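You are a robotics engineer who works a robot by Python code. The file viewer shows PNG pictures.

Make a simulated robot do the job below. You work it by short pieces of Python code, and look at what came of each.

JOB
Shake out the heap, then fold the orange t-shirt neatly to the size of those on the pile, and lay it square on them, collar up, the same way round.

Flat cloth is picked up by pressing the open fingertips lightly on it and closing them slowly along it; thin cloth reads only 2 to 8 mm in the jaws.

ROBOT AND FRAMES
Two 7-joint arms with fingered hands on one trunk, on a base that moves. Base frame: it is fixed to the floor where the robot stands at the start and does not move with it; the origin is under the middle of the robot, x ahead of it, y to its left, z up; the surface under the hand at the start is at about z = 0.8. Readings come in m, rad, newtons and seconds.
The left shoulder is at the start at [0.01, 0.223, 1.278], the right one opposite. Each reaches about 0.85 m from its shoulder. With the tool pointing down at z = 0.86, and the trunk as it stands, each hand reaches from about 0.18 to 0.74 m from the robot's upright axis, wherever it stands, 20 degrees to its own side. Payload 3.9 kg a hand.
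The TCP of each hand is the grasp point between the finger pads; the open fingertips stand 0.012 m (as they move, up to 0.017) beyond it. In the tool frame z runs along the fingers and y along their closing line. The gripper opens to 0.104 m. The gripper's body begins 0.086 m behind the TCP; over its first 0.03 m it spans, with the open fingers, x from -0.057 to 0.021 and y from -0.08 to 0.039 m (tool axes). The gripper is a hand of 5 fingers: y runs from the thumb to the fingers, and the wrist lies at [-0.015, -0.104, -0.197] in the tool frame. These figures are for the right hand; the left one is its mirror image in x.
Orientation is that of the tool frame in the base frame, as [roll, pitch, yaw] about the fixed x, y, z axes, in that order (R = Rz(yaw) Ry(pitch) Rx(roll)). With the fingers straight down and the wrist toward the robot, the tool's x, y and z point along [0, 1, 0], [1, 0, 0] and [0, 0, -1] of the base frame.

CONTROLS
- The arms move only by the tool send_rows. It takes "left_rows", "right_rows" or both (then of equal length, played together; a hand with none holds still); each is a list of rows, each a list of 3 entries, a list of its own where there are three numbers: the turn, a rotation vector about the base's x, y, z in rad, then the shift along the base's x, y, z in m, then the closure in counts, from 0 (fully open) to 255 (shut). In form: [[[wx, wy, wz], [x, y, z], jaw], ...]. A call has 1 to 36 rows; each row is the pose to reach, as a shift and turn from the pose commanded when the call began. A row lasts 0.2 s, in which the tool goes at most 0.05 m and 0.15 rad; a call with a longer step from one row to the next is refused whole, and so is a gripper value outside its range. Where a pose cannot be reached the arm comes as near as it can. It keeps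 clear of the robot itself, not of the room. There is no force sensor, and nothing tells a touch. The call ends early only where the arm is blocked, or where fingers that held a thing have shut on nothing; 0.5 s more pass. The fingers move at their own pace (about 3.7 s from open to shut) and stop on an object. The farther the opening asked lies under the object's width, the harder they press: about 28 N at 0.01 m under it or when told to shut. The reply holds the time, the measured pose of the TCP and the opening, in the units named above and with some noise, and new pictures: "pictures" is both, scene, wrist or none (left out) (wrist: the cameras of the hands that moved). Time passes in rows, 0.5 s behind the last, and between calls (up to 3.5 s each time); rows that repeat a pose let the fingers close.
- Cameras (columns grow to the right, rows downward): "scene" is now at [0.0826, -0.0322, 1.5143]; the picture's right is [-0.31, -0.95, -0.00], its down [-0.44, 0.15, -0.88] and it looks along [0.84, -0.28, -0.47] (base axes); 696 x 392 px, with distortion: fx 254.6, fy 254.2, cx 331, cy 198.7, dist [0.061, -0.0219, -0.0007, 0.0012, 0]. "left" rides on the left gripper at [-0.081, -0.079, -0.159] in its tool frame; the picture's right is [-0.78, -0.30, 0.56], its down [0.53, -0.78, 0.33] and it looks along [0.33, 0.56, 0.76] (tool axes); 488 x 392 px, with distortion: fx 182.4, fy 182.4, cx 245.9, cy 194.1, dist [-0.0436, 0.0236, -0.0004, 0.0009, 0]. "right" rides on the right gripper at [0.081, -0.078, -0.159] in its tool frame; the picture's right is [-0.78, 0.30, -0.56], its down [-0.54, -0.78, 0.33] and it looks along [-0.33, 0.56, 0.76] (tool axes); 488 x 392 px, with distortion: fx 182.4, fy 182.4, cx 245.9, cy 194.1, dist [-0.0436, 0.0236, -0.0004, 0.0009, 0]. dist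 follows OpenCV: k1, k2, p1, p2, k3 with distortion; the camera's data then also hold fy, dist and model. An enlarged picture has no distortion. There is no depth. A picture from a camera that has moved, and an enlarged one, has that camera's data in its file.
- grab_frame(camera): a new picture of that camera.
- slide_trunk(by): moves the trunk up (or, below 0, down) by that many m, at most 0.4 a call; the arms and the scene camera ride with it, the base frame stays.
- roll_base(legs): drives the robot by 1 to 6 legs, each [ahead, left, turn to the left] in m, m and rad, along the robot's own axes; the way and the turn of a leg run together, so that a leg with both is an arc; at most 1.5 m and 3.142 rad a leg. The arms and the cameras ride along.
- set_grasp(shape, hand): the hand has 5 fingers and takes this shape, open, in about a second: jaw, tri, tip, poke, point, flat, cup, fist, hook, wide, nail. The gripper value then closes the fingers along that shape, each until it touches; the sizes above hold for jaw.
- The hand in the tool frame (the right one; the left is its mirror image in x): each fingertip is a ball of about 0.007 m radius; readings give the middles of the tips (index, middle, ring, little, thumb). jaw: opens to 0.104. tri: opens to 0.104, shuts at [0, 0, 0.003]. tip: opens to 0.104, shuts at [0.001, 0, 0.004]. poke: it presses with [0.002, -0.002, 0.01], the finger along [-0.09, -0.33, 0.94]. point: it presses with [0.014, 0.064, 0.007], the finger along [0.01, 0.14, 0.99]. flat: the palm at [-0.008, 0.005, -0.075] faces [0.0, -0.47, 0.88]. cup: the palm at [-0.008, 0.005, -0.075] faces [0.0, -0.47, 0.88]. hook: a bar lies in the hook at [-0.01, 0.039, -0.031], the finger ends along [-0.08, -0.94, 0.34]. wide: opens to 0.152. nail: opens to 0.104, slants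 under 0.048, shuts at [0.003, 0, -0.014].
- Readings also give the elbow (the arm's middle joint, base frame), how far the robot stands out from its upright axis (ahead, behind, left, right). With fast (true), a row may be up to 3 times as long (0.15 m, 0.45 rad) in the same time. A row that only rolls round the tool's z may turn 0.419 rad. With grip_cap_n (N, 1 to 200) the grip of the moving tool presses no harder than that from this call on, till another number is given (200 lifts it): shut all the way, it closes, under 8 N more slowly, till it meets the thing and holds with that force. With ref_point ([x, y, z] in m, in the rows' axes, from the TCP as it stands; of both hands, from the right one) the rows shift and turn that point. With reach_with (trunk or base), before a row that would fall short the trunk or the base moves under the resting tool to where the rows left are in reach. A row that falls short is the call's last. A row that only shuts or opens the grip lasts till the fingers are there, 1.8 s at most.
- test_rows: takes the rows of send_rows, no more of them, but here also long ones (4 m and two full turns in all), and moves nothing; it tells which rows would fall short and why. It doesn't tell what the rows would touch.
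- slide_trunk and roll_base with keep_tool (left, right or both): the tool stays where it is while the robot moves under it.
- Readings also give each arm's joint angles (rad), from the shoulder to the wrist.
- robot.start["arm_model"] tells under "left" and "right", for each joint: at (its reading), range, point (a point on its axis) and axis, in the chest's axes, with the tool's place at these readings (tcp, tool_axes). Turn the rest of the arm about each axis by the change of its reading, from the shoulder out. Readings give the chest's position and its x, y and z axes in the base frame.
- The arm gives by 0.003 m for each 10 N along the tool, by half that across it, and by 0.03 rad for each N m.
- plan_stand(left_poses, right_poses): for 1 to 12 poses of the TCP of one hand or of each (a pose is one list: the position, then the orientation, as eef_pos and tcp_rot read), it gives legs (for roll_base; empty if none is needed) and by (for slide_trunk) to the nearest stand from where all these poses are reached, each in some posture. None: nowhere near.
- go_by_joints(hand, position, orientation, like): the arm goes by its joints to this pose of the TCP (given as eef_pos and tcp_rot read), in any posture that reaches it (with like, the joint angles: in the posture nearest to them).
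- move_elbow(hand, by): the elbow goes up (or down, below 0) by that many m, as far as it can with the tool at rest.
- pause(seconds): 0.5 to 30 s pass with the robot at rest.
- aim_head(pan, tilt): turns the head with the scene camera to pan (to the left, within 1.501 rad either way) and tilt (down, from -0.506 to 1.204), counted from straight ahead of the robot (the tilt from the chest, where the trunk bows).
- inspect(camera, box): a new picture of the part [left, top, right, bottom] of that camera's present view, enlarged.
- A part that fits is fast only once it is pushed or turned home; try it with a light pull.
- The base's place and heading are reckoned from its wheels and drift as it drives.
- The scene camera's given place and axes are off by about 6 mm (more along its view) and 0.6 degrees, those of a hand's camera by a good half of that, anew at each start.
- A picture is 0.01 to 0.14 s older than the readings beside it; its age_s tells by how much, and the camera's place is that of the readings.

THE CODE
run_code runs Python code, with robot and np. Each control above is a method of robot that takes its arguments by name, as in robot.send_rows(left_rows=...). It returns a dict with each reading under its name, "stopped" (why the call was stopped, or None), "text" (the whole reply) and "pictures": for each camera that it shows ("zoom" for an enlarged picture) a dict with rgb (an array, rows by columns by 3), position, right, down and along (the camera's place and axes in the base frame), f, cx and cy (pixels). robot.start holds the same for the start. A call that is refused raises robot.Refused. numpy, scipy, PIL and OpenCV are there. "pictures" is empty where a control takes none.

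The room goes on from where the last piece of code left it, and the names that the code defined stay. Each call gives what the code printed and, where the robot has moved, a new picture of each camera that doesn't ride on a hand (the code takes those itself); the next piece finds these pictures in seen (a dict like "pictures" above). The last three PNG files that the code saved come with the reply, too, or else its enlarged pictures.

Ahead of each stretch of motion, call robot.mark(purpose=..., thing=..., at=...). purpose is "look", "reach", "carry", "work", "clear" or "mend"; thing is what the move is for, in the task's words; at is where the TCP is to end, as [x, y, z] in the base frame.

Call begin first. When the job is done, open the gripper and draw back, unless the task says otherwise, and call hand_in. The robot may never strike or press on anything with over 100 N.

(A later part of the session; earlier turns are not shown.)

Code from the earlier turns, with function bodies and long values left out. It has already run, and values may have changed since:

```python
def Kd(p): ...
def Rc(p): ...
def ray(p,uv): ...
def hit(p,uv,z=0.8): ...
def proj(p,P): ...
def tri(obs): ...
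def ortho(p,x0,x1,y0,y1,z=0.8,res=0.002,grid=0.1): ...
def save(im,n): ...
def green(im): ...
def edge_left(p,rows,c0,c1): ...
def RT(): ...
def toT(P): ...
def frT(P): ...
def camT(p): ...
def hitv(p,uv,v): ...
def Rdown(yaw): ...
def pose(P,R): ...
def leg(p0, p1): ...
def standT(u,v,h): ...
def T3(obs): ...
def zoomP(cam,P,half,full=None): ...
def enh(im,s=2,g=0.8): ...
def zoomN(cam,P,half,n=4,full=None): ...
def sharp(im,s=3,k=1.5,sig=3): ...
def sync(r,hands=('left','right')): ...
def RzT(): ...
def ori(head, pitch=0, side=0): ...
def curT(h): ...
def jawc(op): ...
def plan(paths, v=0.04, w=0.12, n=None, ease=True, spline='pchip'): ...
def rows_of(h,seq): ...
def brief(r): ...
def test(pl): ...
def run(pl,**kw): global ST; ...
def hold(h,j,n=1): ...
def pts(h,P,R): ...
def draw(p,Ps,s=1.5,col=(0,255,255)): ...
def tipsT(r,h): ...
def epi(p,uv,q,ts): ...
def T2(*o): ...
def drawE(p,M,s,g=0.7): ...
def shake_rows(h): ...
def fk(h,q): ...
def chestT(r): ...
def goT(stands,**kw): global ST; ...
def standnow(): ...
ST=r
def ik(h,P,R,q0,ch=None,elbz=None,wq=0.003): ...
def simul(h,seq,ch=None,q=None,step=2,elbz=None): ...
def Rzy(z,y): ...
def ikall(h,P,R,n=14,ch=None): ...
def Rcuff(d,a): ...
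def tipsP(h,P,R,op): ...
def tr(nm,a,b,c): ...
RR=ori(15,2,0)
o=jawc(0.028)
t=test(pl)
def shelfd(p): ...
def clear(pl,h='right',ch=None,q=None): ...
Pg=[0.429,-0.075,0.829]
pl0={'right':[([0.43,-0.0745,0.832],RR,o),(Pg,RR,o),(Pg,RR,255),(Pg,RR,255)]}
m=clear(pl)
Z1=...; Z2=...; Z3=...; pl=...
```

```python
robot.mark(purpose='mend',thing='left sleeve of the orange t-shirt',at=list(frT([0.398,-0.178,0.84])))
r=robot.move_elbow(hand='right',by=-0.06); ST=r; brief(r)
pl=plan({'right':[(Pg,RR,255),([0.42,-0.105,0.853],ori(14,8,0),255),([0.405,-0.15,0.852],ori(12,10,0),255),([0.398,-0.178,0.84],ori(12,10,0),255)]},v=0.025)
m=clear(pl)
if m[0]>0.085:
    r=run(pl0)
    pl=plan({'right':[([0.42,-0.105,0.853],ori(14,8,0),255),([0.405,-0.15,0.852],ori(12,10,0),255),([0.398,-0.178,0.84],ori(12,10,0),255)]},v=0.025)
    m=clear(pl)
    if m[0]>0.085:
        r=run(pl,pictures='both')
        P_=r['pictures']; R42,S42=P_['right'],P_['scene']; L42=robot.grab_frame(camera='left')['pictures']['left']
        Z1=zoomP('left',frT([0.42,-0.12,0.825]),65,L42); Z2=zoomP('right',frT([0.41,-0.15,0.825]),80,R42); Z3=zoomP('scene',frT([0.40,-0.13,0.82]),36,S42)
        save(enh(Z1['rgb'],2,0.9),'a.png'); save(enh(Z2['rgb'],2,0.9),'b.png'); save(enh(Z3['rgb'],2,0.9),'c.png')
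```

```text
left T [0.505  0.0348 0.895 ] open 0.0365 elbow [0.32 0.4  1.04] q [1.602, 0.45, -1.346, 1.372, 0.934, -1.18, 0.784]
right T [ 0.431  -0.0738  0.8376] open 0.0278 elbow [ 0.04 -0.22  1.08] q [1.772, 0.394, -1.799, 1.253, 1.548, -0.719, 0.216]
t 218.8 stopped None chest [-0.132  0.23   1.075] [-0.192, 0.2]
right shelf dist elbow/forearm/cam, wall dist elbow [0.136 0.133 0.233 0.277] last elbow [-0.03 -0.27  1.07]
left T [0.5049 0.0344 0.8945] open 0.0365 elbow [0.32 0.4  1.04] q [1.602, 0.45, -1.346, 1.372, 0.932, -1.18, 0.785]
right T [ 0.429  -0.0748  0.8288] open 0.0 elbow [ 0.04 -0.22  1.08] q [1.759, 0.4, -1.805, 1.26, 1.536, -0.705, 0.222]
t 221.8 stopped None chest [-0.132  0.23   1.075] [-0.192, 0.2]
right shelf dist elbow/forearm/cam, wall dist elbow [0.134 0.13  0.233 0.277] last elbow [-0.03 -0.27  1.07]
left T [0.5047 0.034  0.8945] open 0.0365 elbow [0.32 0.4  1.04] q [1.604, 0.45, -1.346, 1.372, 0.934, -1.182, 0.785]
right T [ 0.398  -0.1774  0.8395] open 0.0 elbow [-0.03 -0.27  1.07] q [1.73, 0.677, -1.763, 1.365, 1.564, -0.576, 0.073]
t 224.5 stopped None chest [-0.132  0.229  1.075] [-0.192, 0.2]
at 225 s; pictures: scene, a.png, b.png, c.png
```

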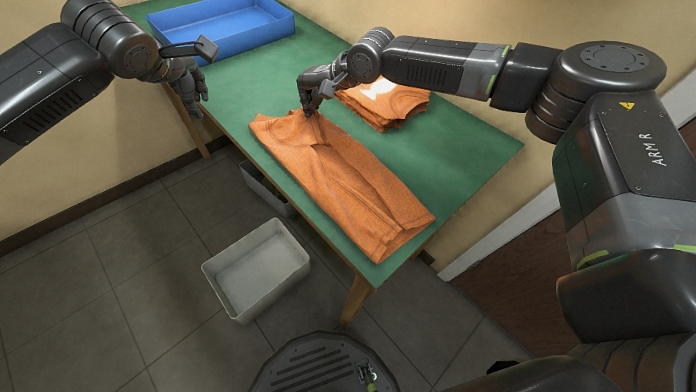

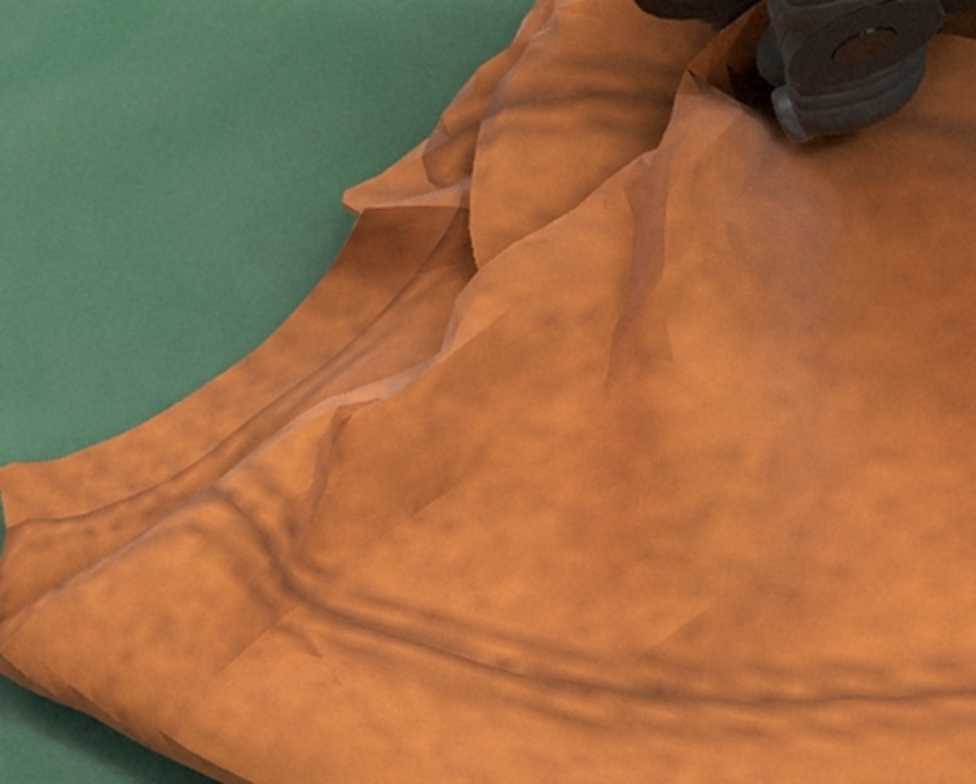

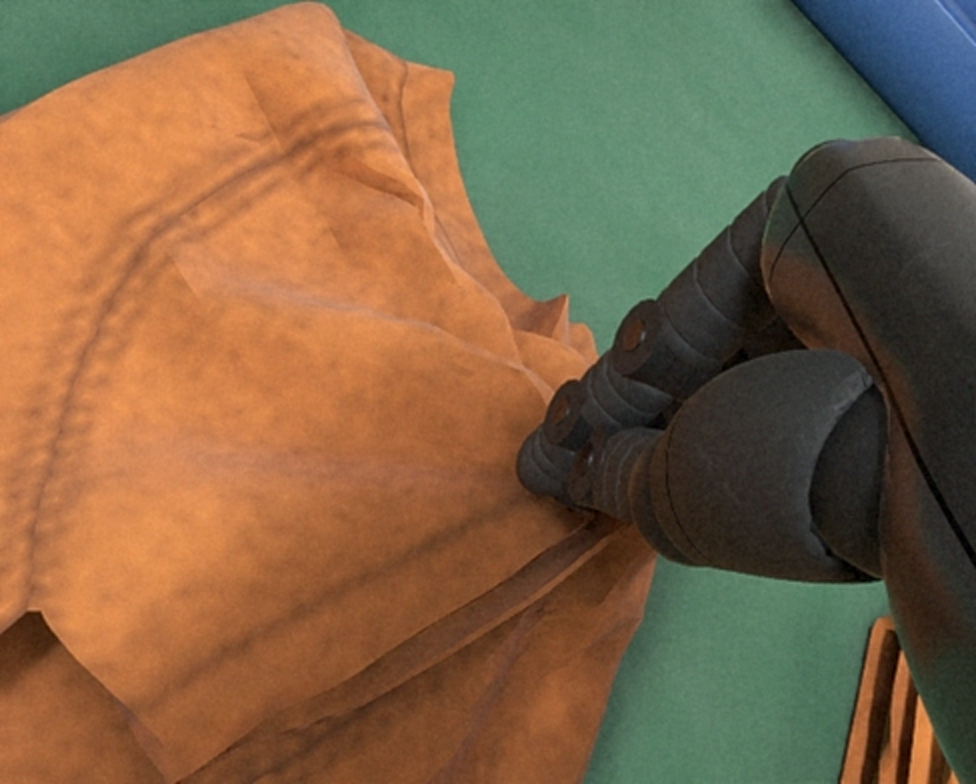

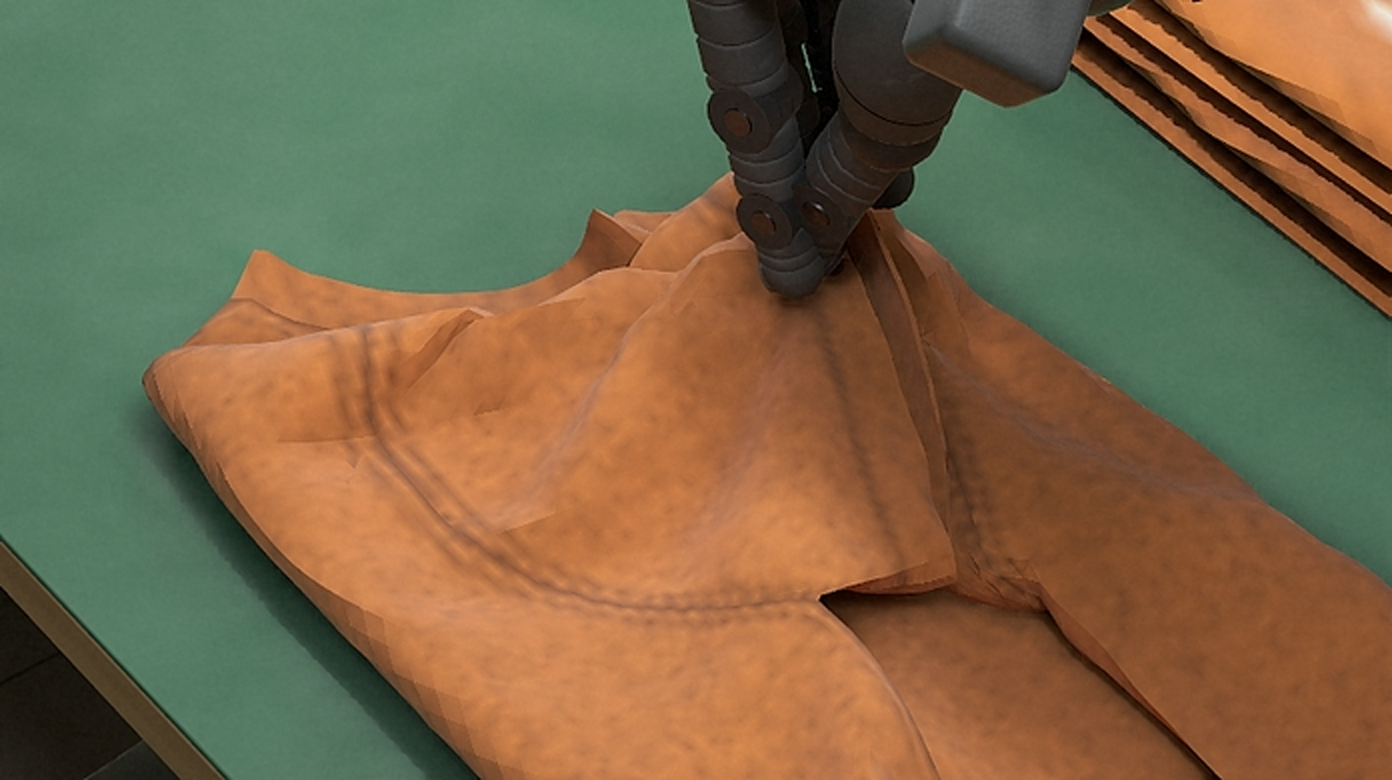

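```python
robot.mark(purpose='clear',thing='left sleeve of the orange t-shirt',at=list(frT([0.405,-0.19,0.875])))
o=jawc(0.05)
r=run({'right':hold('right',o)})
pl=plan({'right':[([0.399,-0.182,0.858],ori(12,10,0),o),([0.405,-0.19,0.877],ori(13,8,0),o)]},v=0.02)
r=run(pl,pictures='both')
P_=r['pictures']; R43,S43=P_['right'],P_['scene']; L43=robot.grab_frame(camera='left')['pictures']['left']
Z1=zoomP('left',frT([0.45,-0.12,0.815]),75,L43); Z2=zoomP('right',frT([0.43,-0.16,0.815]),80,R43); Z3=zoomP('scene',frT([0.42,-0.13,0.82]),36,S43)
save(enh(Z1['rgb'],2,0.9),'a.png'); save(enh(Z2['rgb'],2,0.9),'b.png'); save(enh(Z3['rgb'],2,0.9),'c.png')
```

```text
left T [0.5046 0.034  0.8945] open 0.0365 elbow [0.32 0.4  1.04] q [1.604, 0.45, -1.346, 1.372, 0.934, -1.182, 0.785]
right T [ 0.398  -0.1774  0.8395] open 0.0513 elbow [-0.03 -0.27  1.07] q [1.73, 0.677, -1.763, 1.365, 1.564, -0.576, 0.073]
t 226.1 stopped None chest [-0.132  0.229  1.075] [-0.192, 0.2]
left T [0.5045 0.0339 0.8945] open 0.0365 elbow [0.32 0.4  1.04] q [1.604, 0.45, -1.346, 1.374, 0.934, -1.182, 0.785]
right T [ 0.4051 -0.1891  0.8772] open 0.0504 elbow [-0.02 -0.27  1.08] q [1.768, 0.651, -1.695, 1.278, 1.681, -0.707, -0.061]
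t 227.5 stopped None chest [-0.132  0.229  1.075] [-0.192, 0.2]
at 228 s; pictures: scene, a.png, b.png, c.png
```

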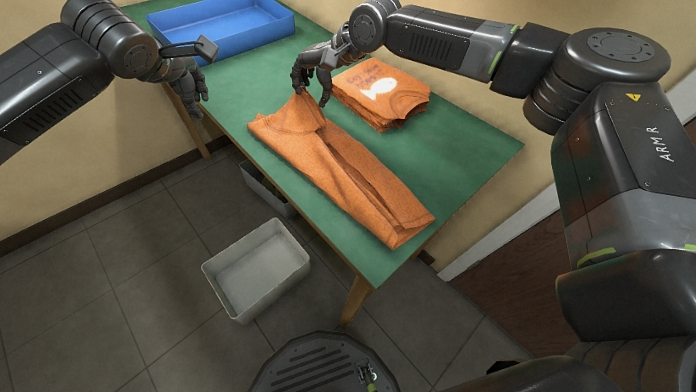

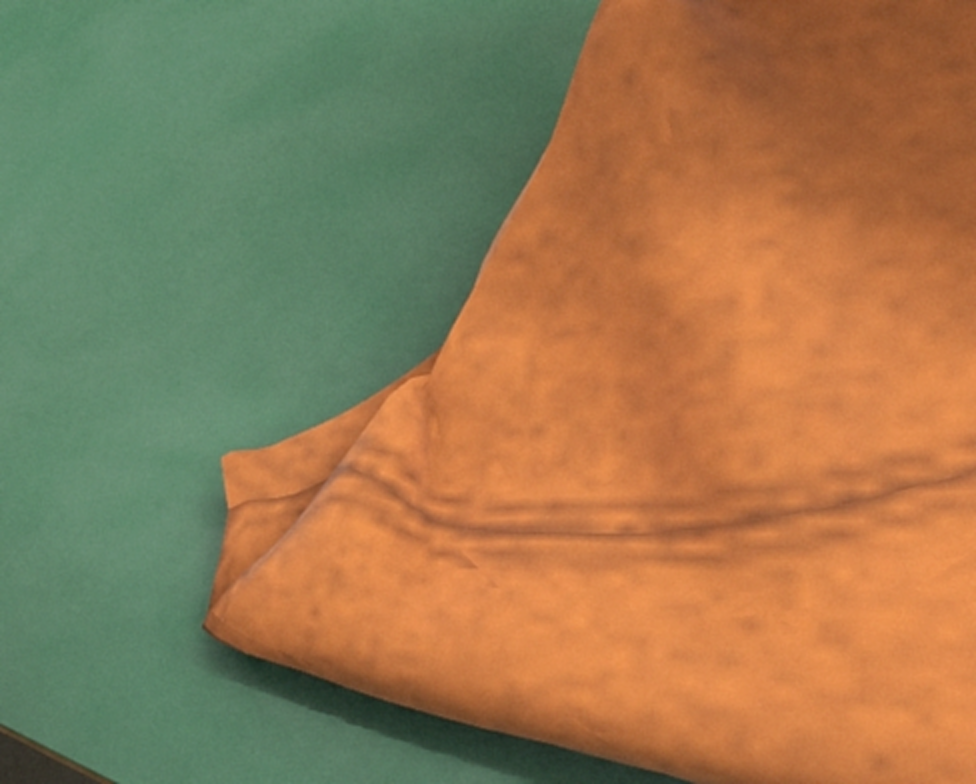

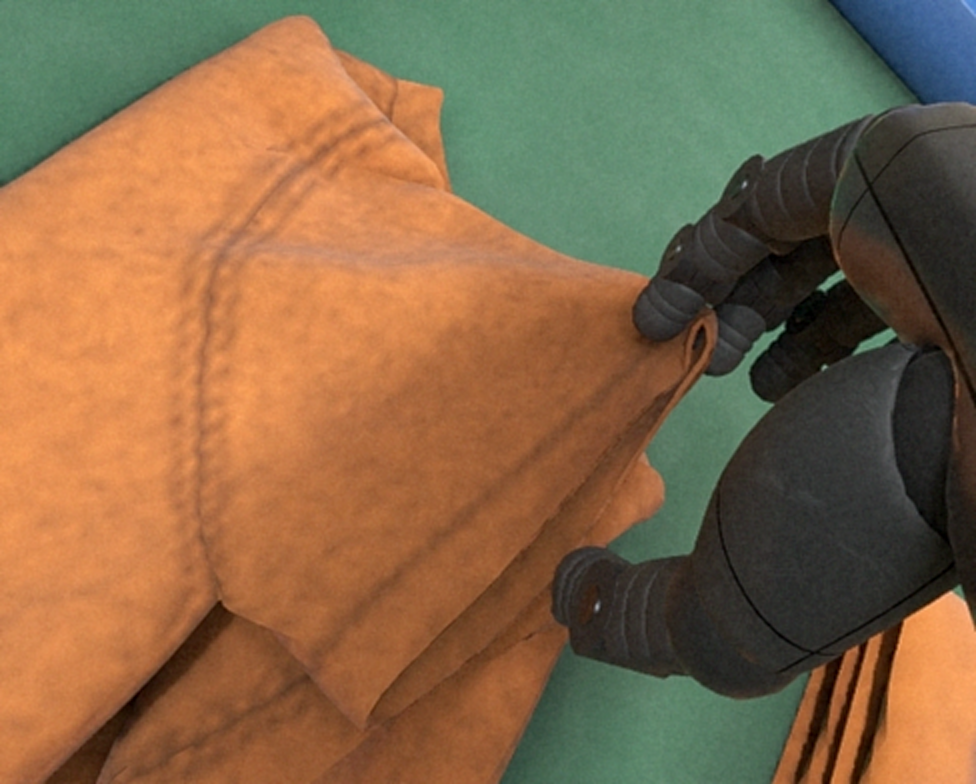

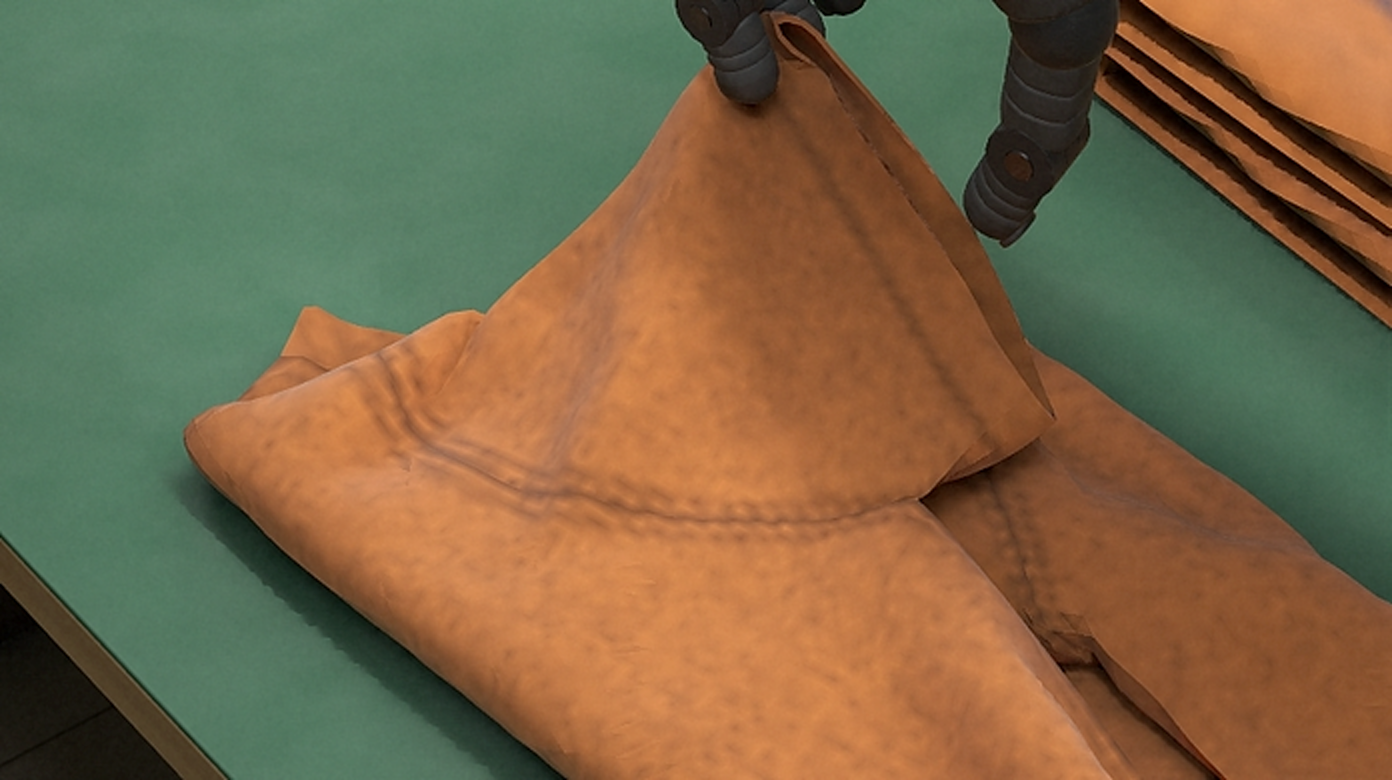

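```python
Z3=zoomP('scene',frT([0.25,-0.08,0.81]),80,S43); Z2=zoomP('right',frT([0.435,-0.185,0.875]),25,R43)
save(enh(Z3['rgb'],2,0.9),'a.png'); save(enh(Z2['rgb'],2,0.7),'b.png')
save(np.hstack([ortho(camT(p),-0.02,0.58,-0.30,0.08,0.805,0.0008,0.05) for p in (S42,S43,R43)]),'c.png')
print(tipsT(ST,'right'))
```

```text
[[ 0.4333 -0.1756  0.8788]
 [ 0.4387 -0.193   0.8777]
 [ 0.4436 -0.2075  0.8824]
 [ 0.4473 -0.223   0.8942]
 [ 0.3736 -0.1962  0.8689]]
at 228 s; pictures: a.png, b.png, c.png
```

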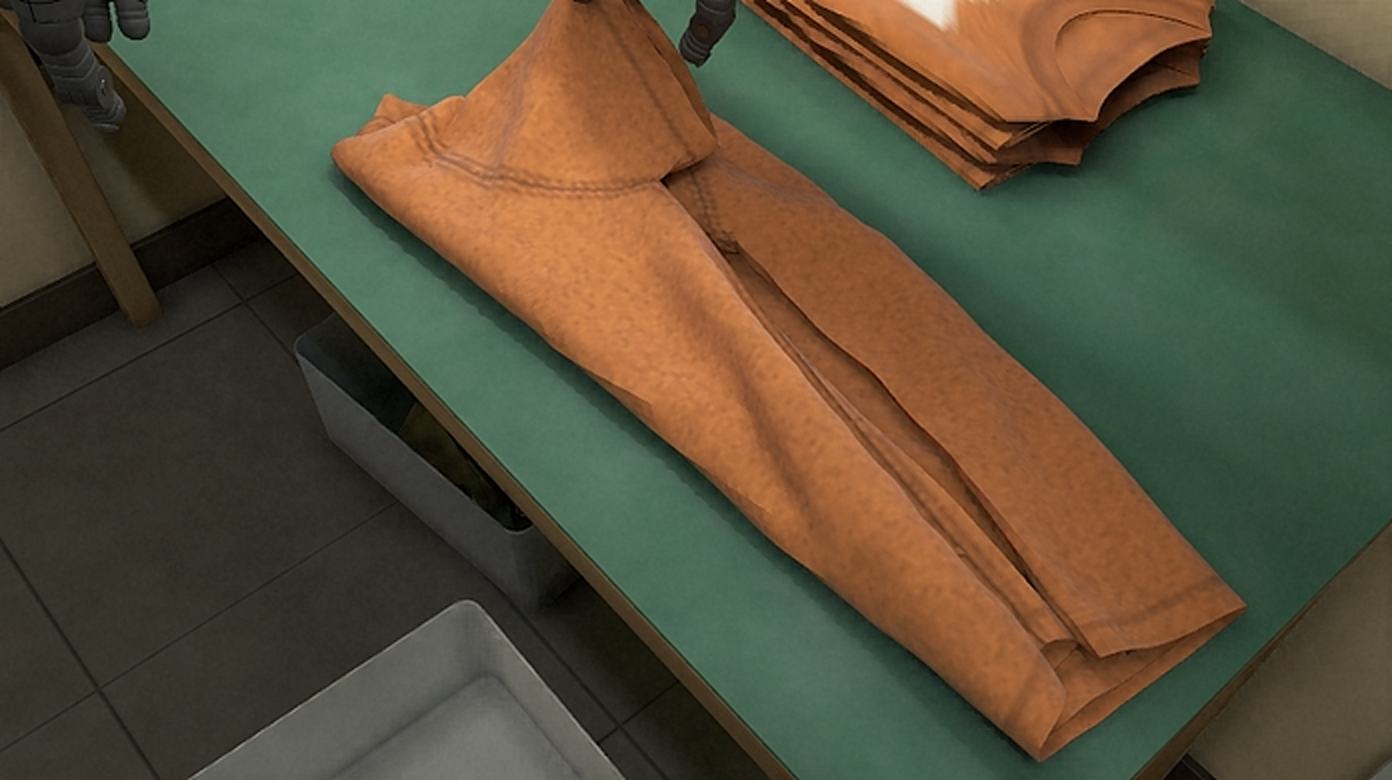

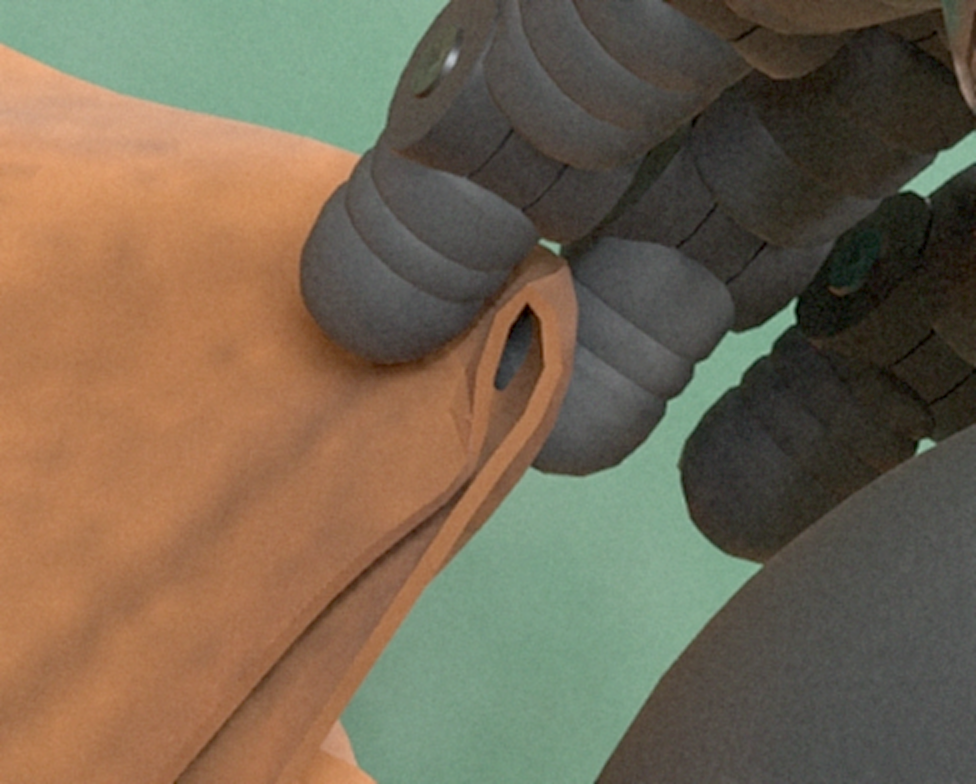

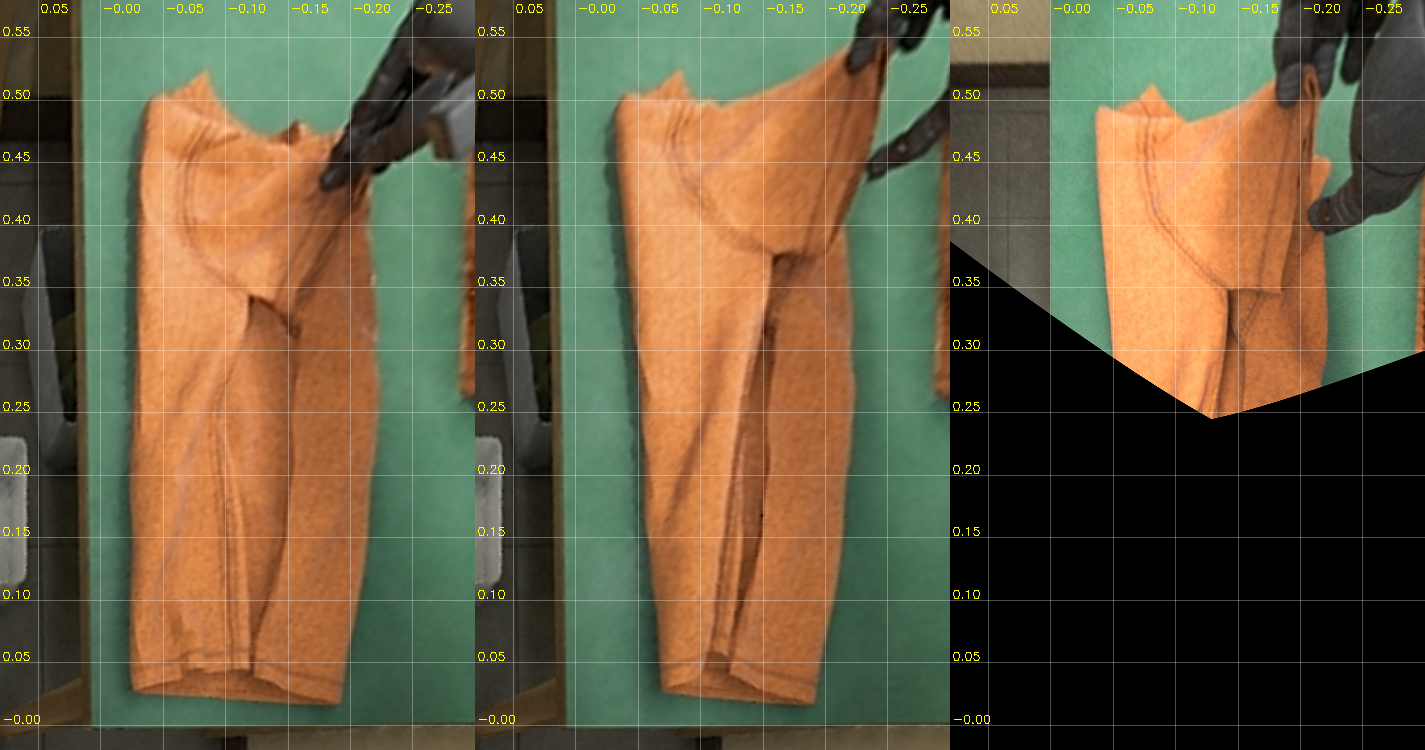

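```python
Z3=zoomP('scene',frT([0.05,-0.11,0.81]),24,S43); Z4=zoomP('scene',frT([0.17,-0.11,0.81]),40,S43)
save(enh(Z3['rgb'],2,0.8),'a.png'); save(enh(Z4['rgb'],2,0.8),'b.png')
```

```text
at 228 s; pictures: a.png, b.png
```

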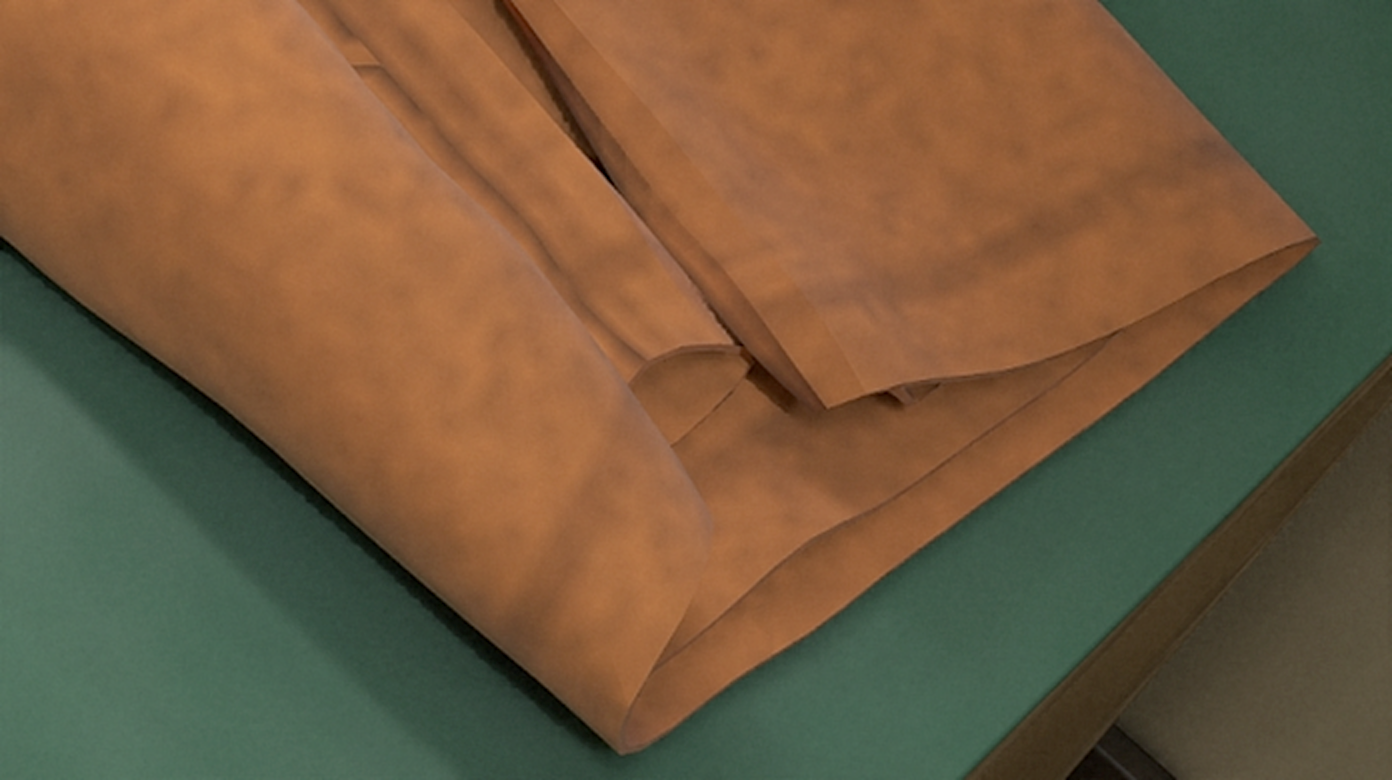

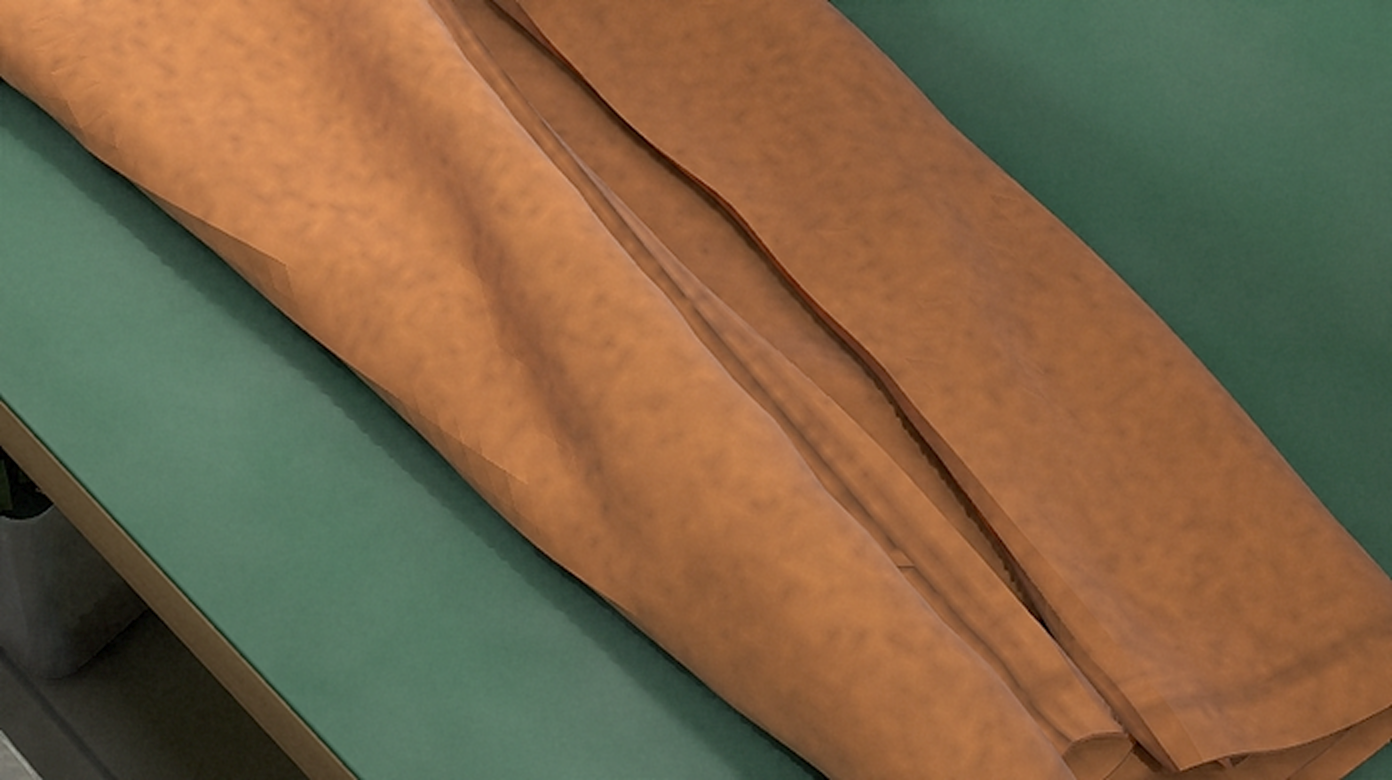

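```python
robot.mark(purpose='mend',thing='left sleeve of the orange t-shirt',at=list(frT([0.362,-0.168,0.839])))
pl=plan({'right':[([0.383,-0.176,0.862],ori(13,6,0),o),([0.362,-0.168,0.839],ori(13,2,0),o)]},v=0.02)
m=clear(pl)
r=run(pl,pictures='both')
P_=r['pictures']; R44,S44=P_['right'],P_['scene']
Z3=zoomP('scene',frT([0.25,-0.08,0.81]),80,S44); Z2=zoomP('right',frT([0.41,-0.15,0.825]),80,R44)
save(enh(Z3['rgb'],2,0.9),'a.png'); save(enh(Z2['rgb'],2,0.8),'b.png')
save(np.hstack([ortho(camT(p),-0.02,0.58,-0.30,0.08,0.805,0.0008,0.05) for p in (S42,S44,R44)]),'c.png')
```

```text
right shelf dist elbow/forearm/cam, wall dist elbow [0.142 0.124 0.196 0.273] last elbow [-0.03 -0.28  1.08]
left T [0.5046 0.0339 0.8945] open 0.0365 elbow [0.32 0.4  1.04] q [1.604, 0.45, -1.346, 1.372, 0.934, -1.182, 0.785]
right T [ 0.3623 -0.1672  0.8388] open 0.0507 elbow [-0.04 -0.28  1.08] q [1.785, 0.698, -1.794, 1.45, 1.571, -0.719, 0.119]
t 229.0 stopped None chest [-0.132  0.229  1.074] [-0.192, 0.2]
at 229 s; pictures: scene, a.png, b.png, c.png
```

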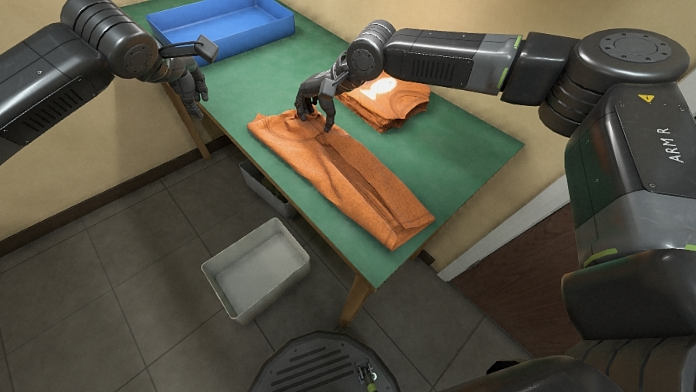

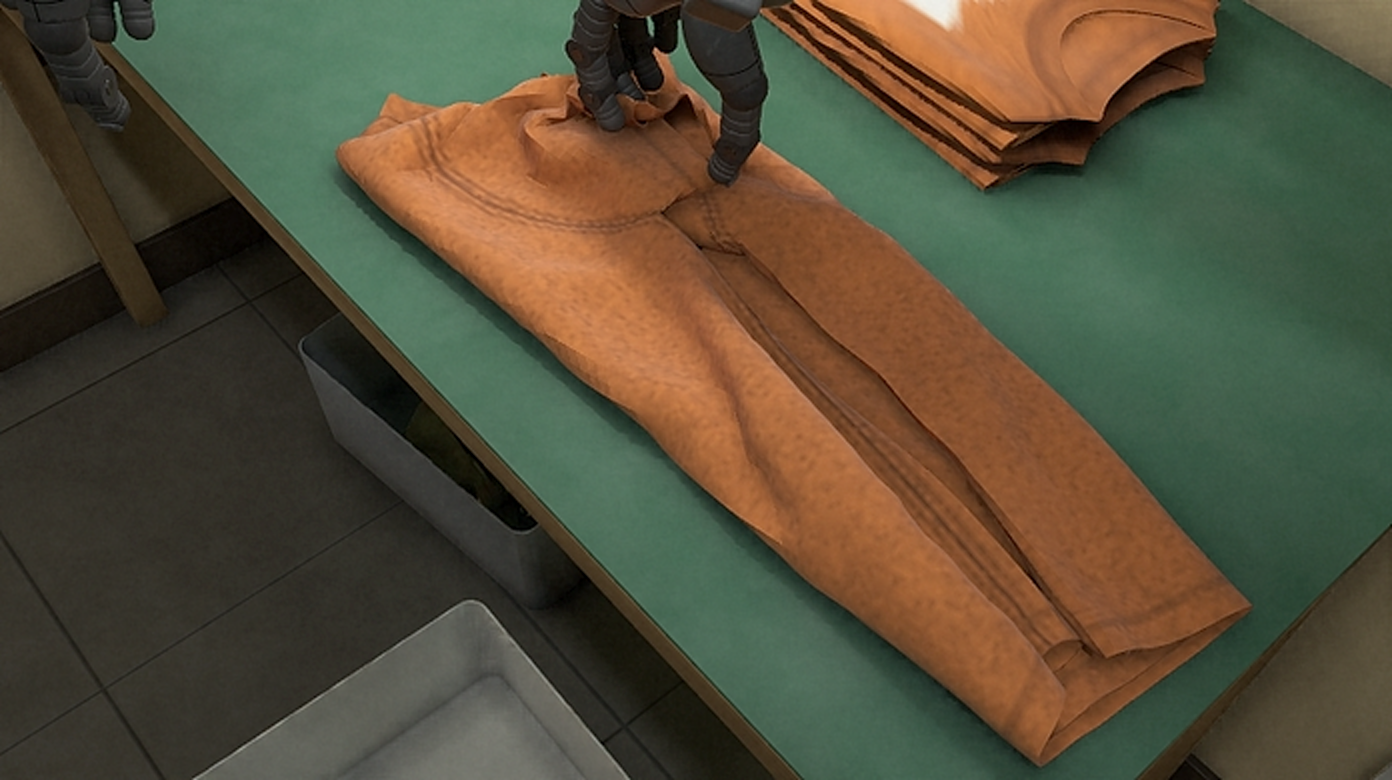

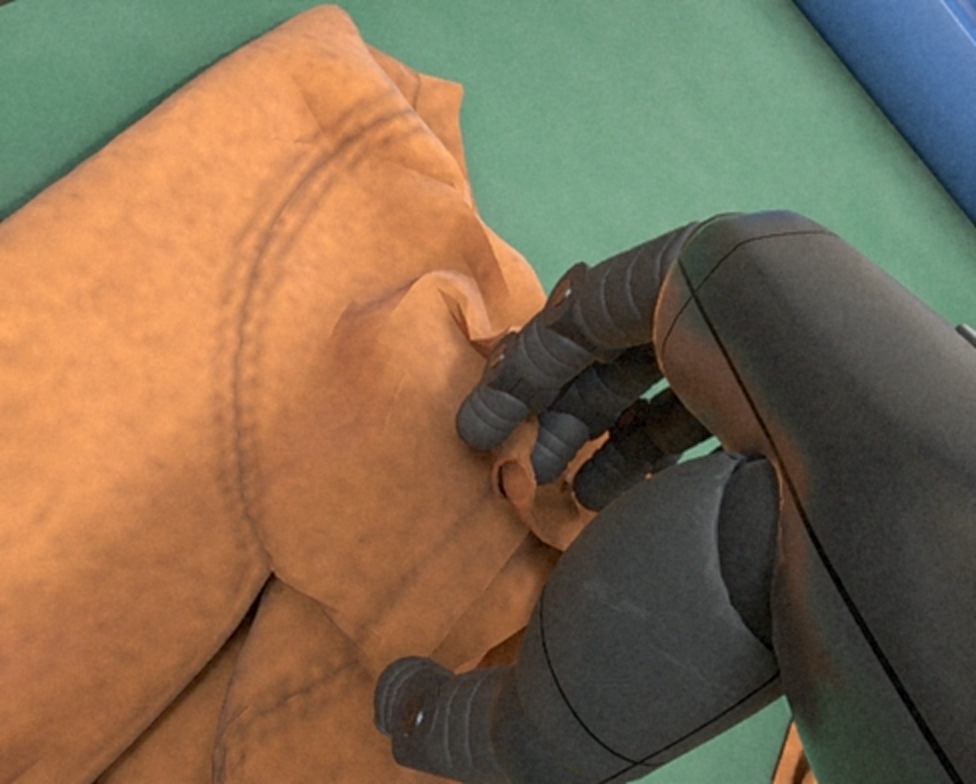

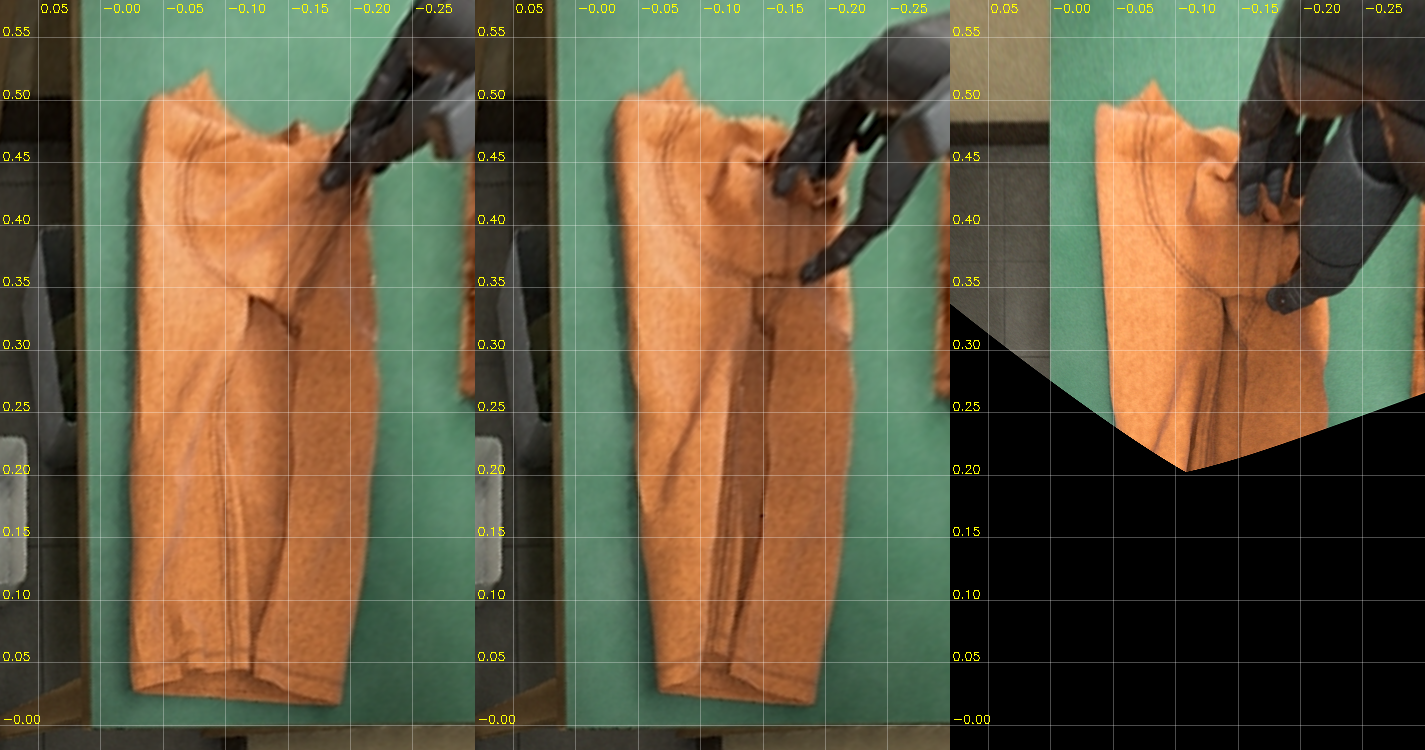

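```python
oL=jawc(0.07)
pl=plan({'left':[([0.35,0.05,0.895],ori(-55,3,0),jawc(0.055)),([0.18,0.02,0.89],ori(-80,0,0),oL),([0.10,-0.065,0.885],ori(-90,0,0),oL)],
         'right':[([0.37,-0.182,0.842],ori(13,2,0),o),([0.376,-0.192,0.842],ori(13,2,0),o),([0.379,-0.197,0.842],ori(13,2,0),o)]},v=0.045)
t=test(pl); m=clear(pl); simul('left',pl['left'],step=3)
dm=min(np.linalg.norm(x-y) for a,b in zip(pl['left'],pl['right']) for x in pts('left',*a[:2]).values() for y in pts('right',*b[:2]).values()); print(dm)
if 'short' not in t['text'] and m[0]>0.085 and dm>0.09:
    robot.mark(purpose='mend',thing='left fold of the orange t-shirt at the hem',at=list(frT([0.10,-0.065,0.885])))
    r=run(pl,pictures='both')
    P_=r['pictures']; L45,R45,S45=P_['left'],P_['right'],P_['scene']
    Z1=zoomP('left',frT([0.07,-0.09,0.815]),70,L45); Z2=zoomP('right',frT([0.41,-0.15,0.825]),80,R45)
    save(enh(Z1['rgb'],2,0.8),'a.png'); save(enh(Z2['rgb'],2,0.8),'b.png'); save(enh(L45['rgb'],2,0.8),'c.png')
```

```text
12 rows: every row is in reach
right shelf dist elbow/forearm/cam, wall dist elbow [0.144 0.137 0.212 0.273] last elbow [-0.02 -0.27  1.08]
[0.484 0.039 0.895] err 0.0000 elb [0.32 0.42 1.04] [ 1.6   0.49 -1.34  1.46  0.95 -1.19  0.79]
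[0.359 0.05  0.895] err 0.0000 elb [0.32 0.45 1.03] [ 1.58  0.59 -1.34  1.88  1.01 -1.24  0.8 ]
[0.23  0.035 0.892] err 0.0000 elb [0.32 0.42 1.03] [ 1.58  0.49 -1.36  2.1   1.07 -1.28  0.8 ]
[ 0.128 -0.023  0.887] err 0.0000 elb [0.31 0.32 1.03] [ 1.59  0.21 -1.41  2.05  1.08 -1.28  0.79]
[ 0.1   -0.065  0.885] err 0.0000 elb [0.29 0.28 1.03] [ 1.59  0.06 -1.43  1.92  1.08 -1.25  0.74]
0.1788486462109531
left T [ 0.0998 -0.0649  0.8848] open 0.0721 elbow [0.29 0.28 1.03] q [1.58, 0.065, -1.412, 1.93, 1.065, -1.265, 0.74]
right T [ 0.3789 -0.1965  0.8421] open 0.0507 elbow [-0.03 -0.27  1.08] q [1.752, 0.667, -1.742, 1.299, 1.674, -0.754, -0.052]
t 232.4 stopped None chest [-0.133  0.228  1.074] [-0.192, 0.2]
at 232 s; pictures: scene, a.png, b.png, c.png
```

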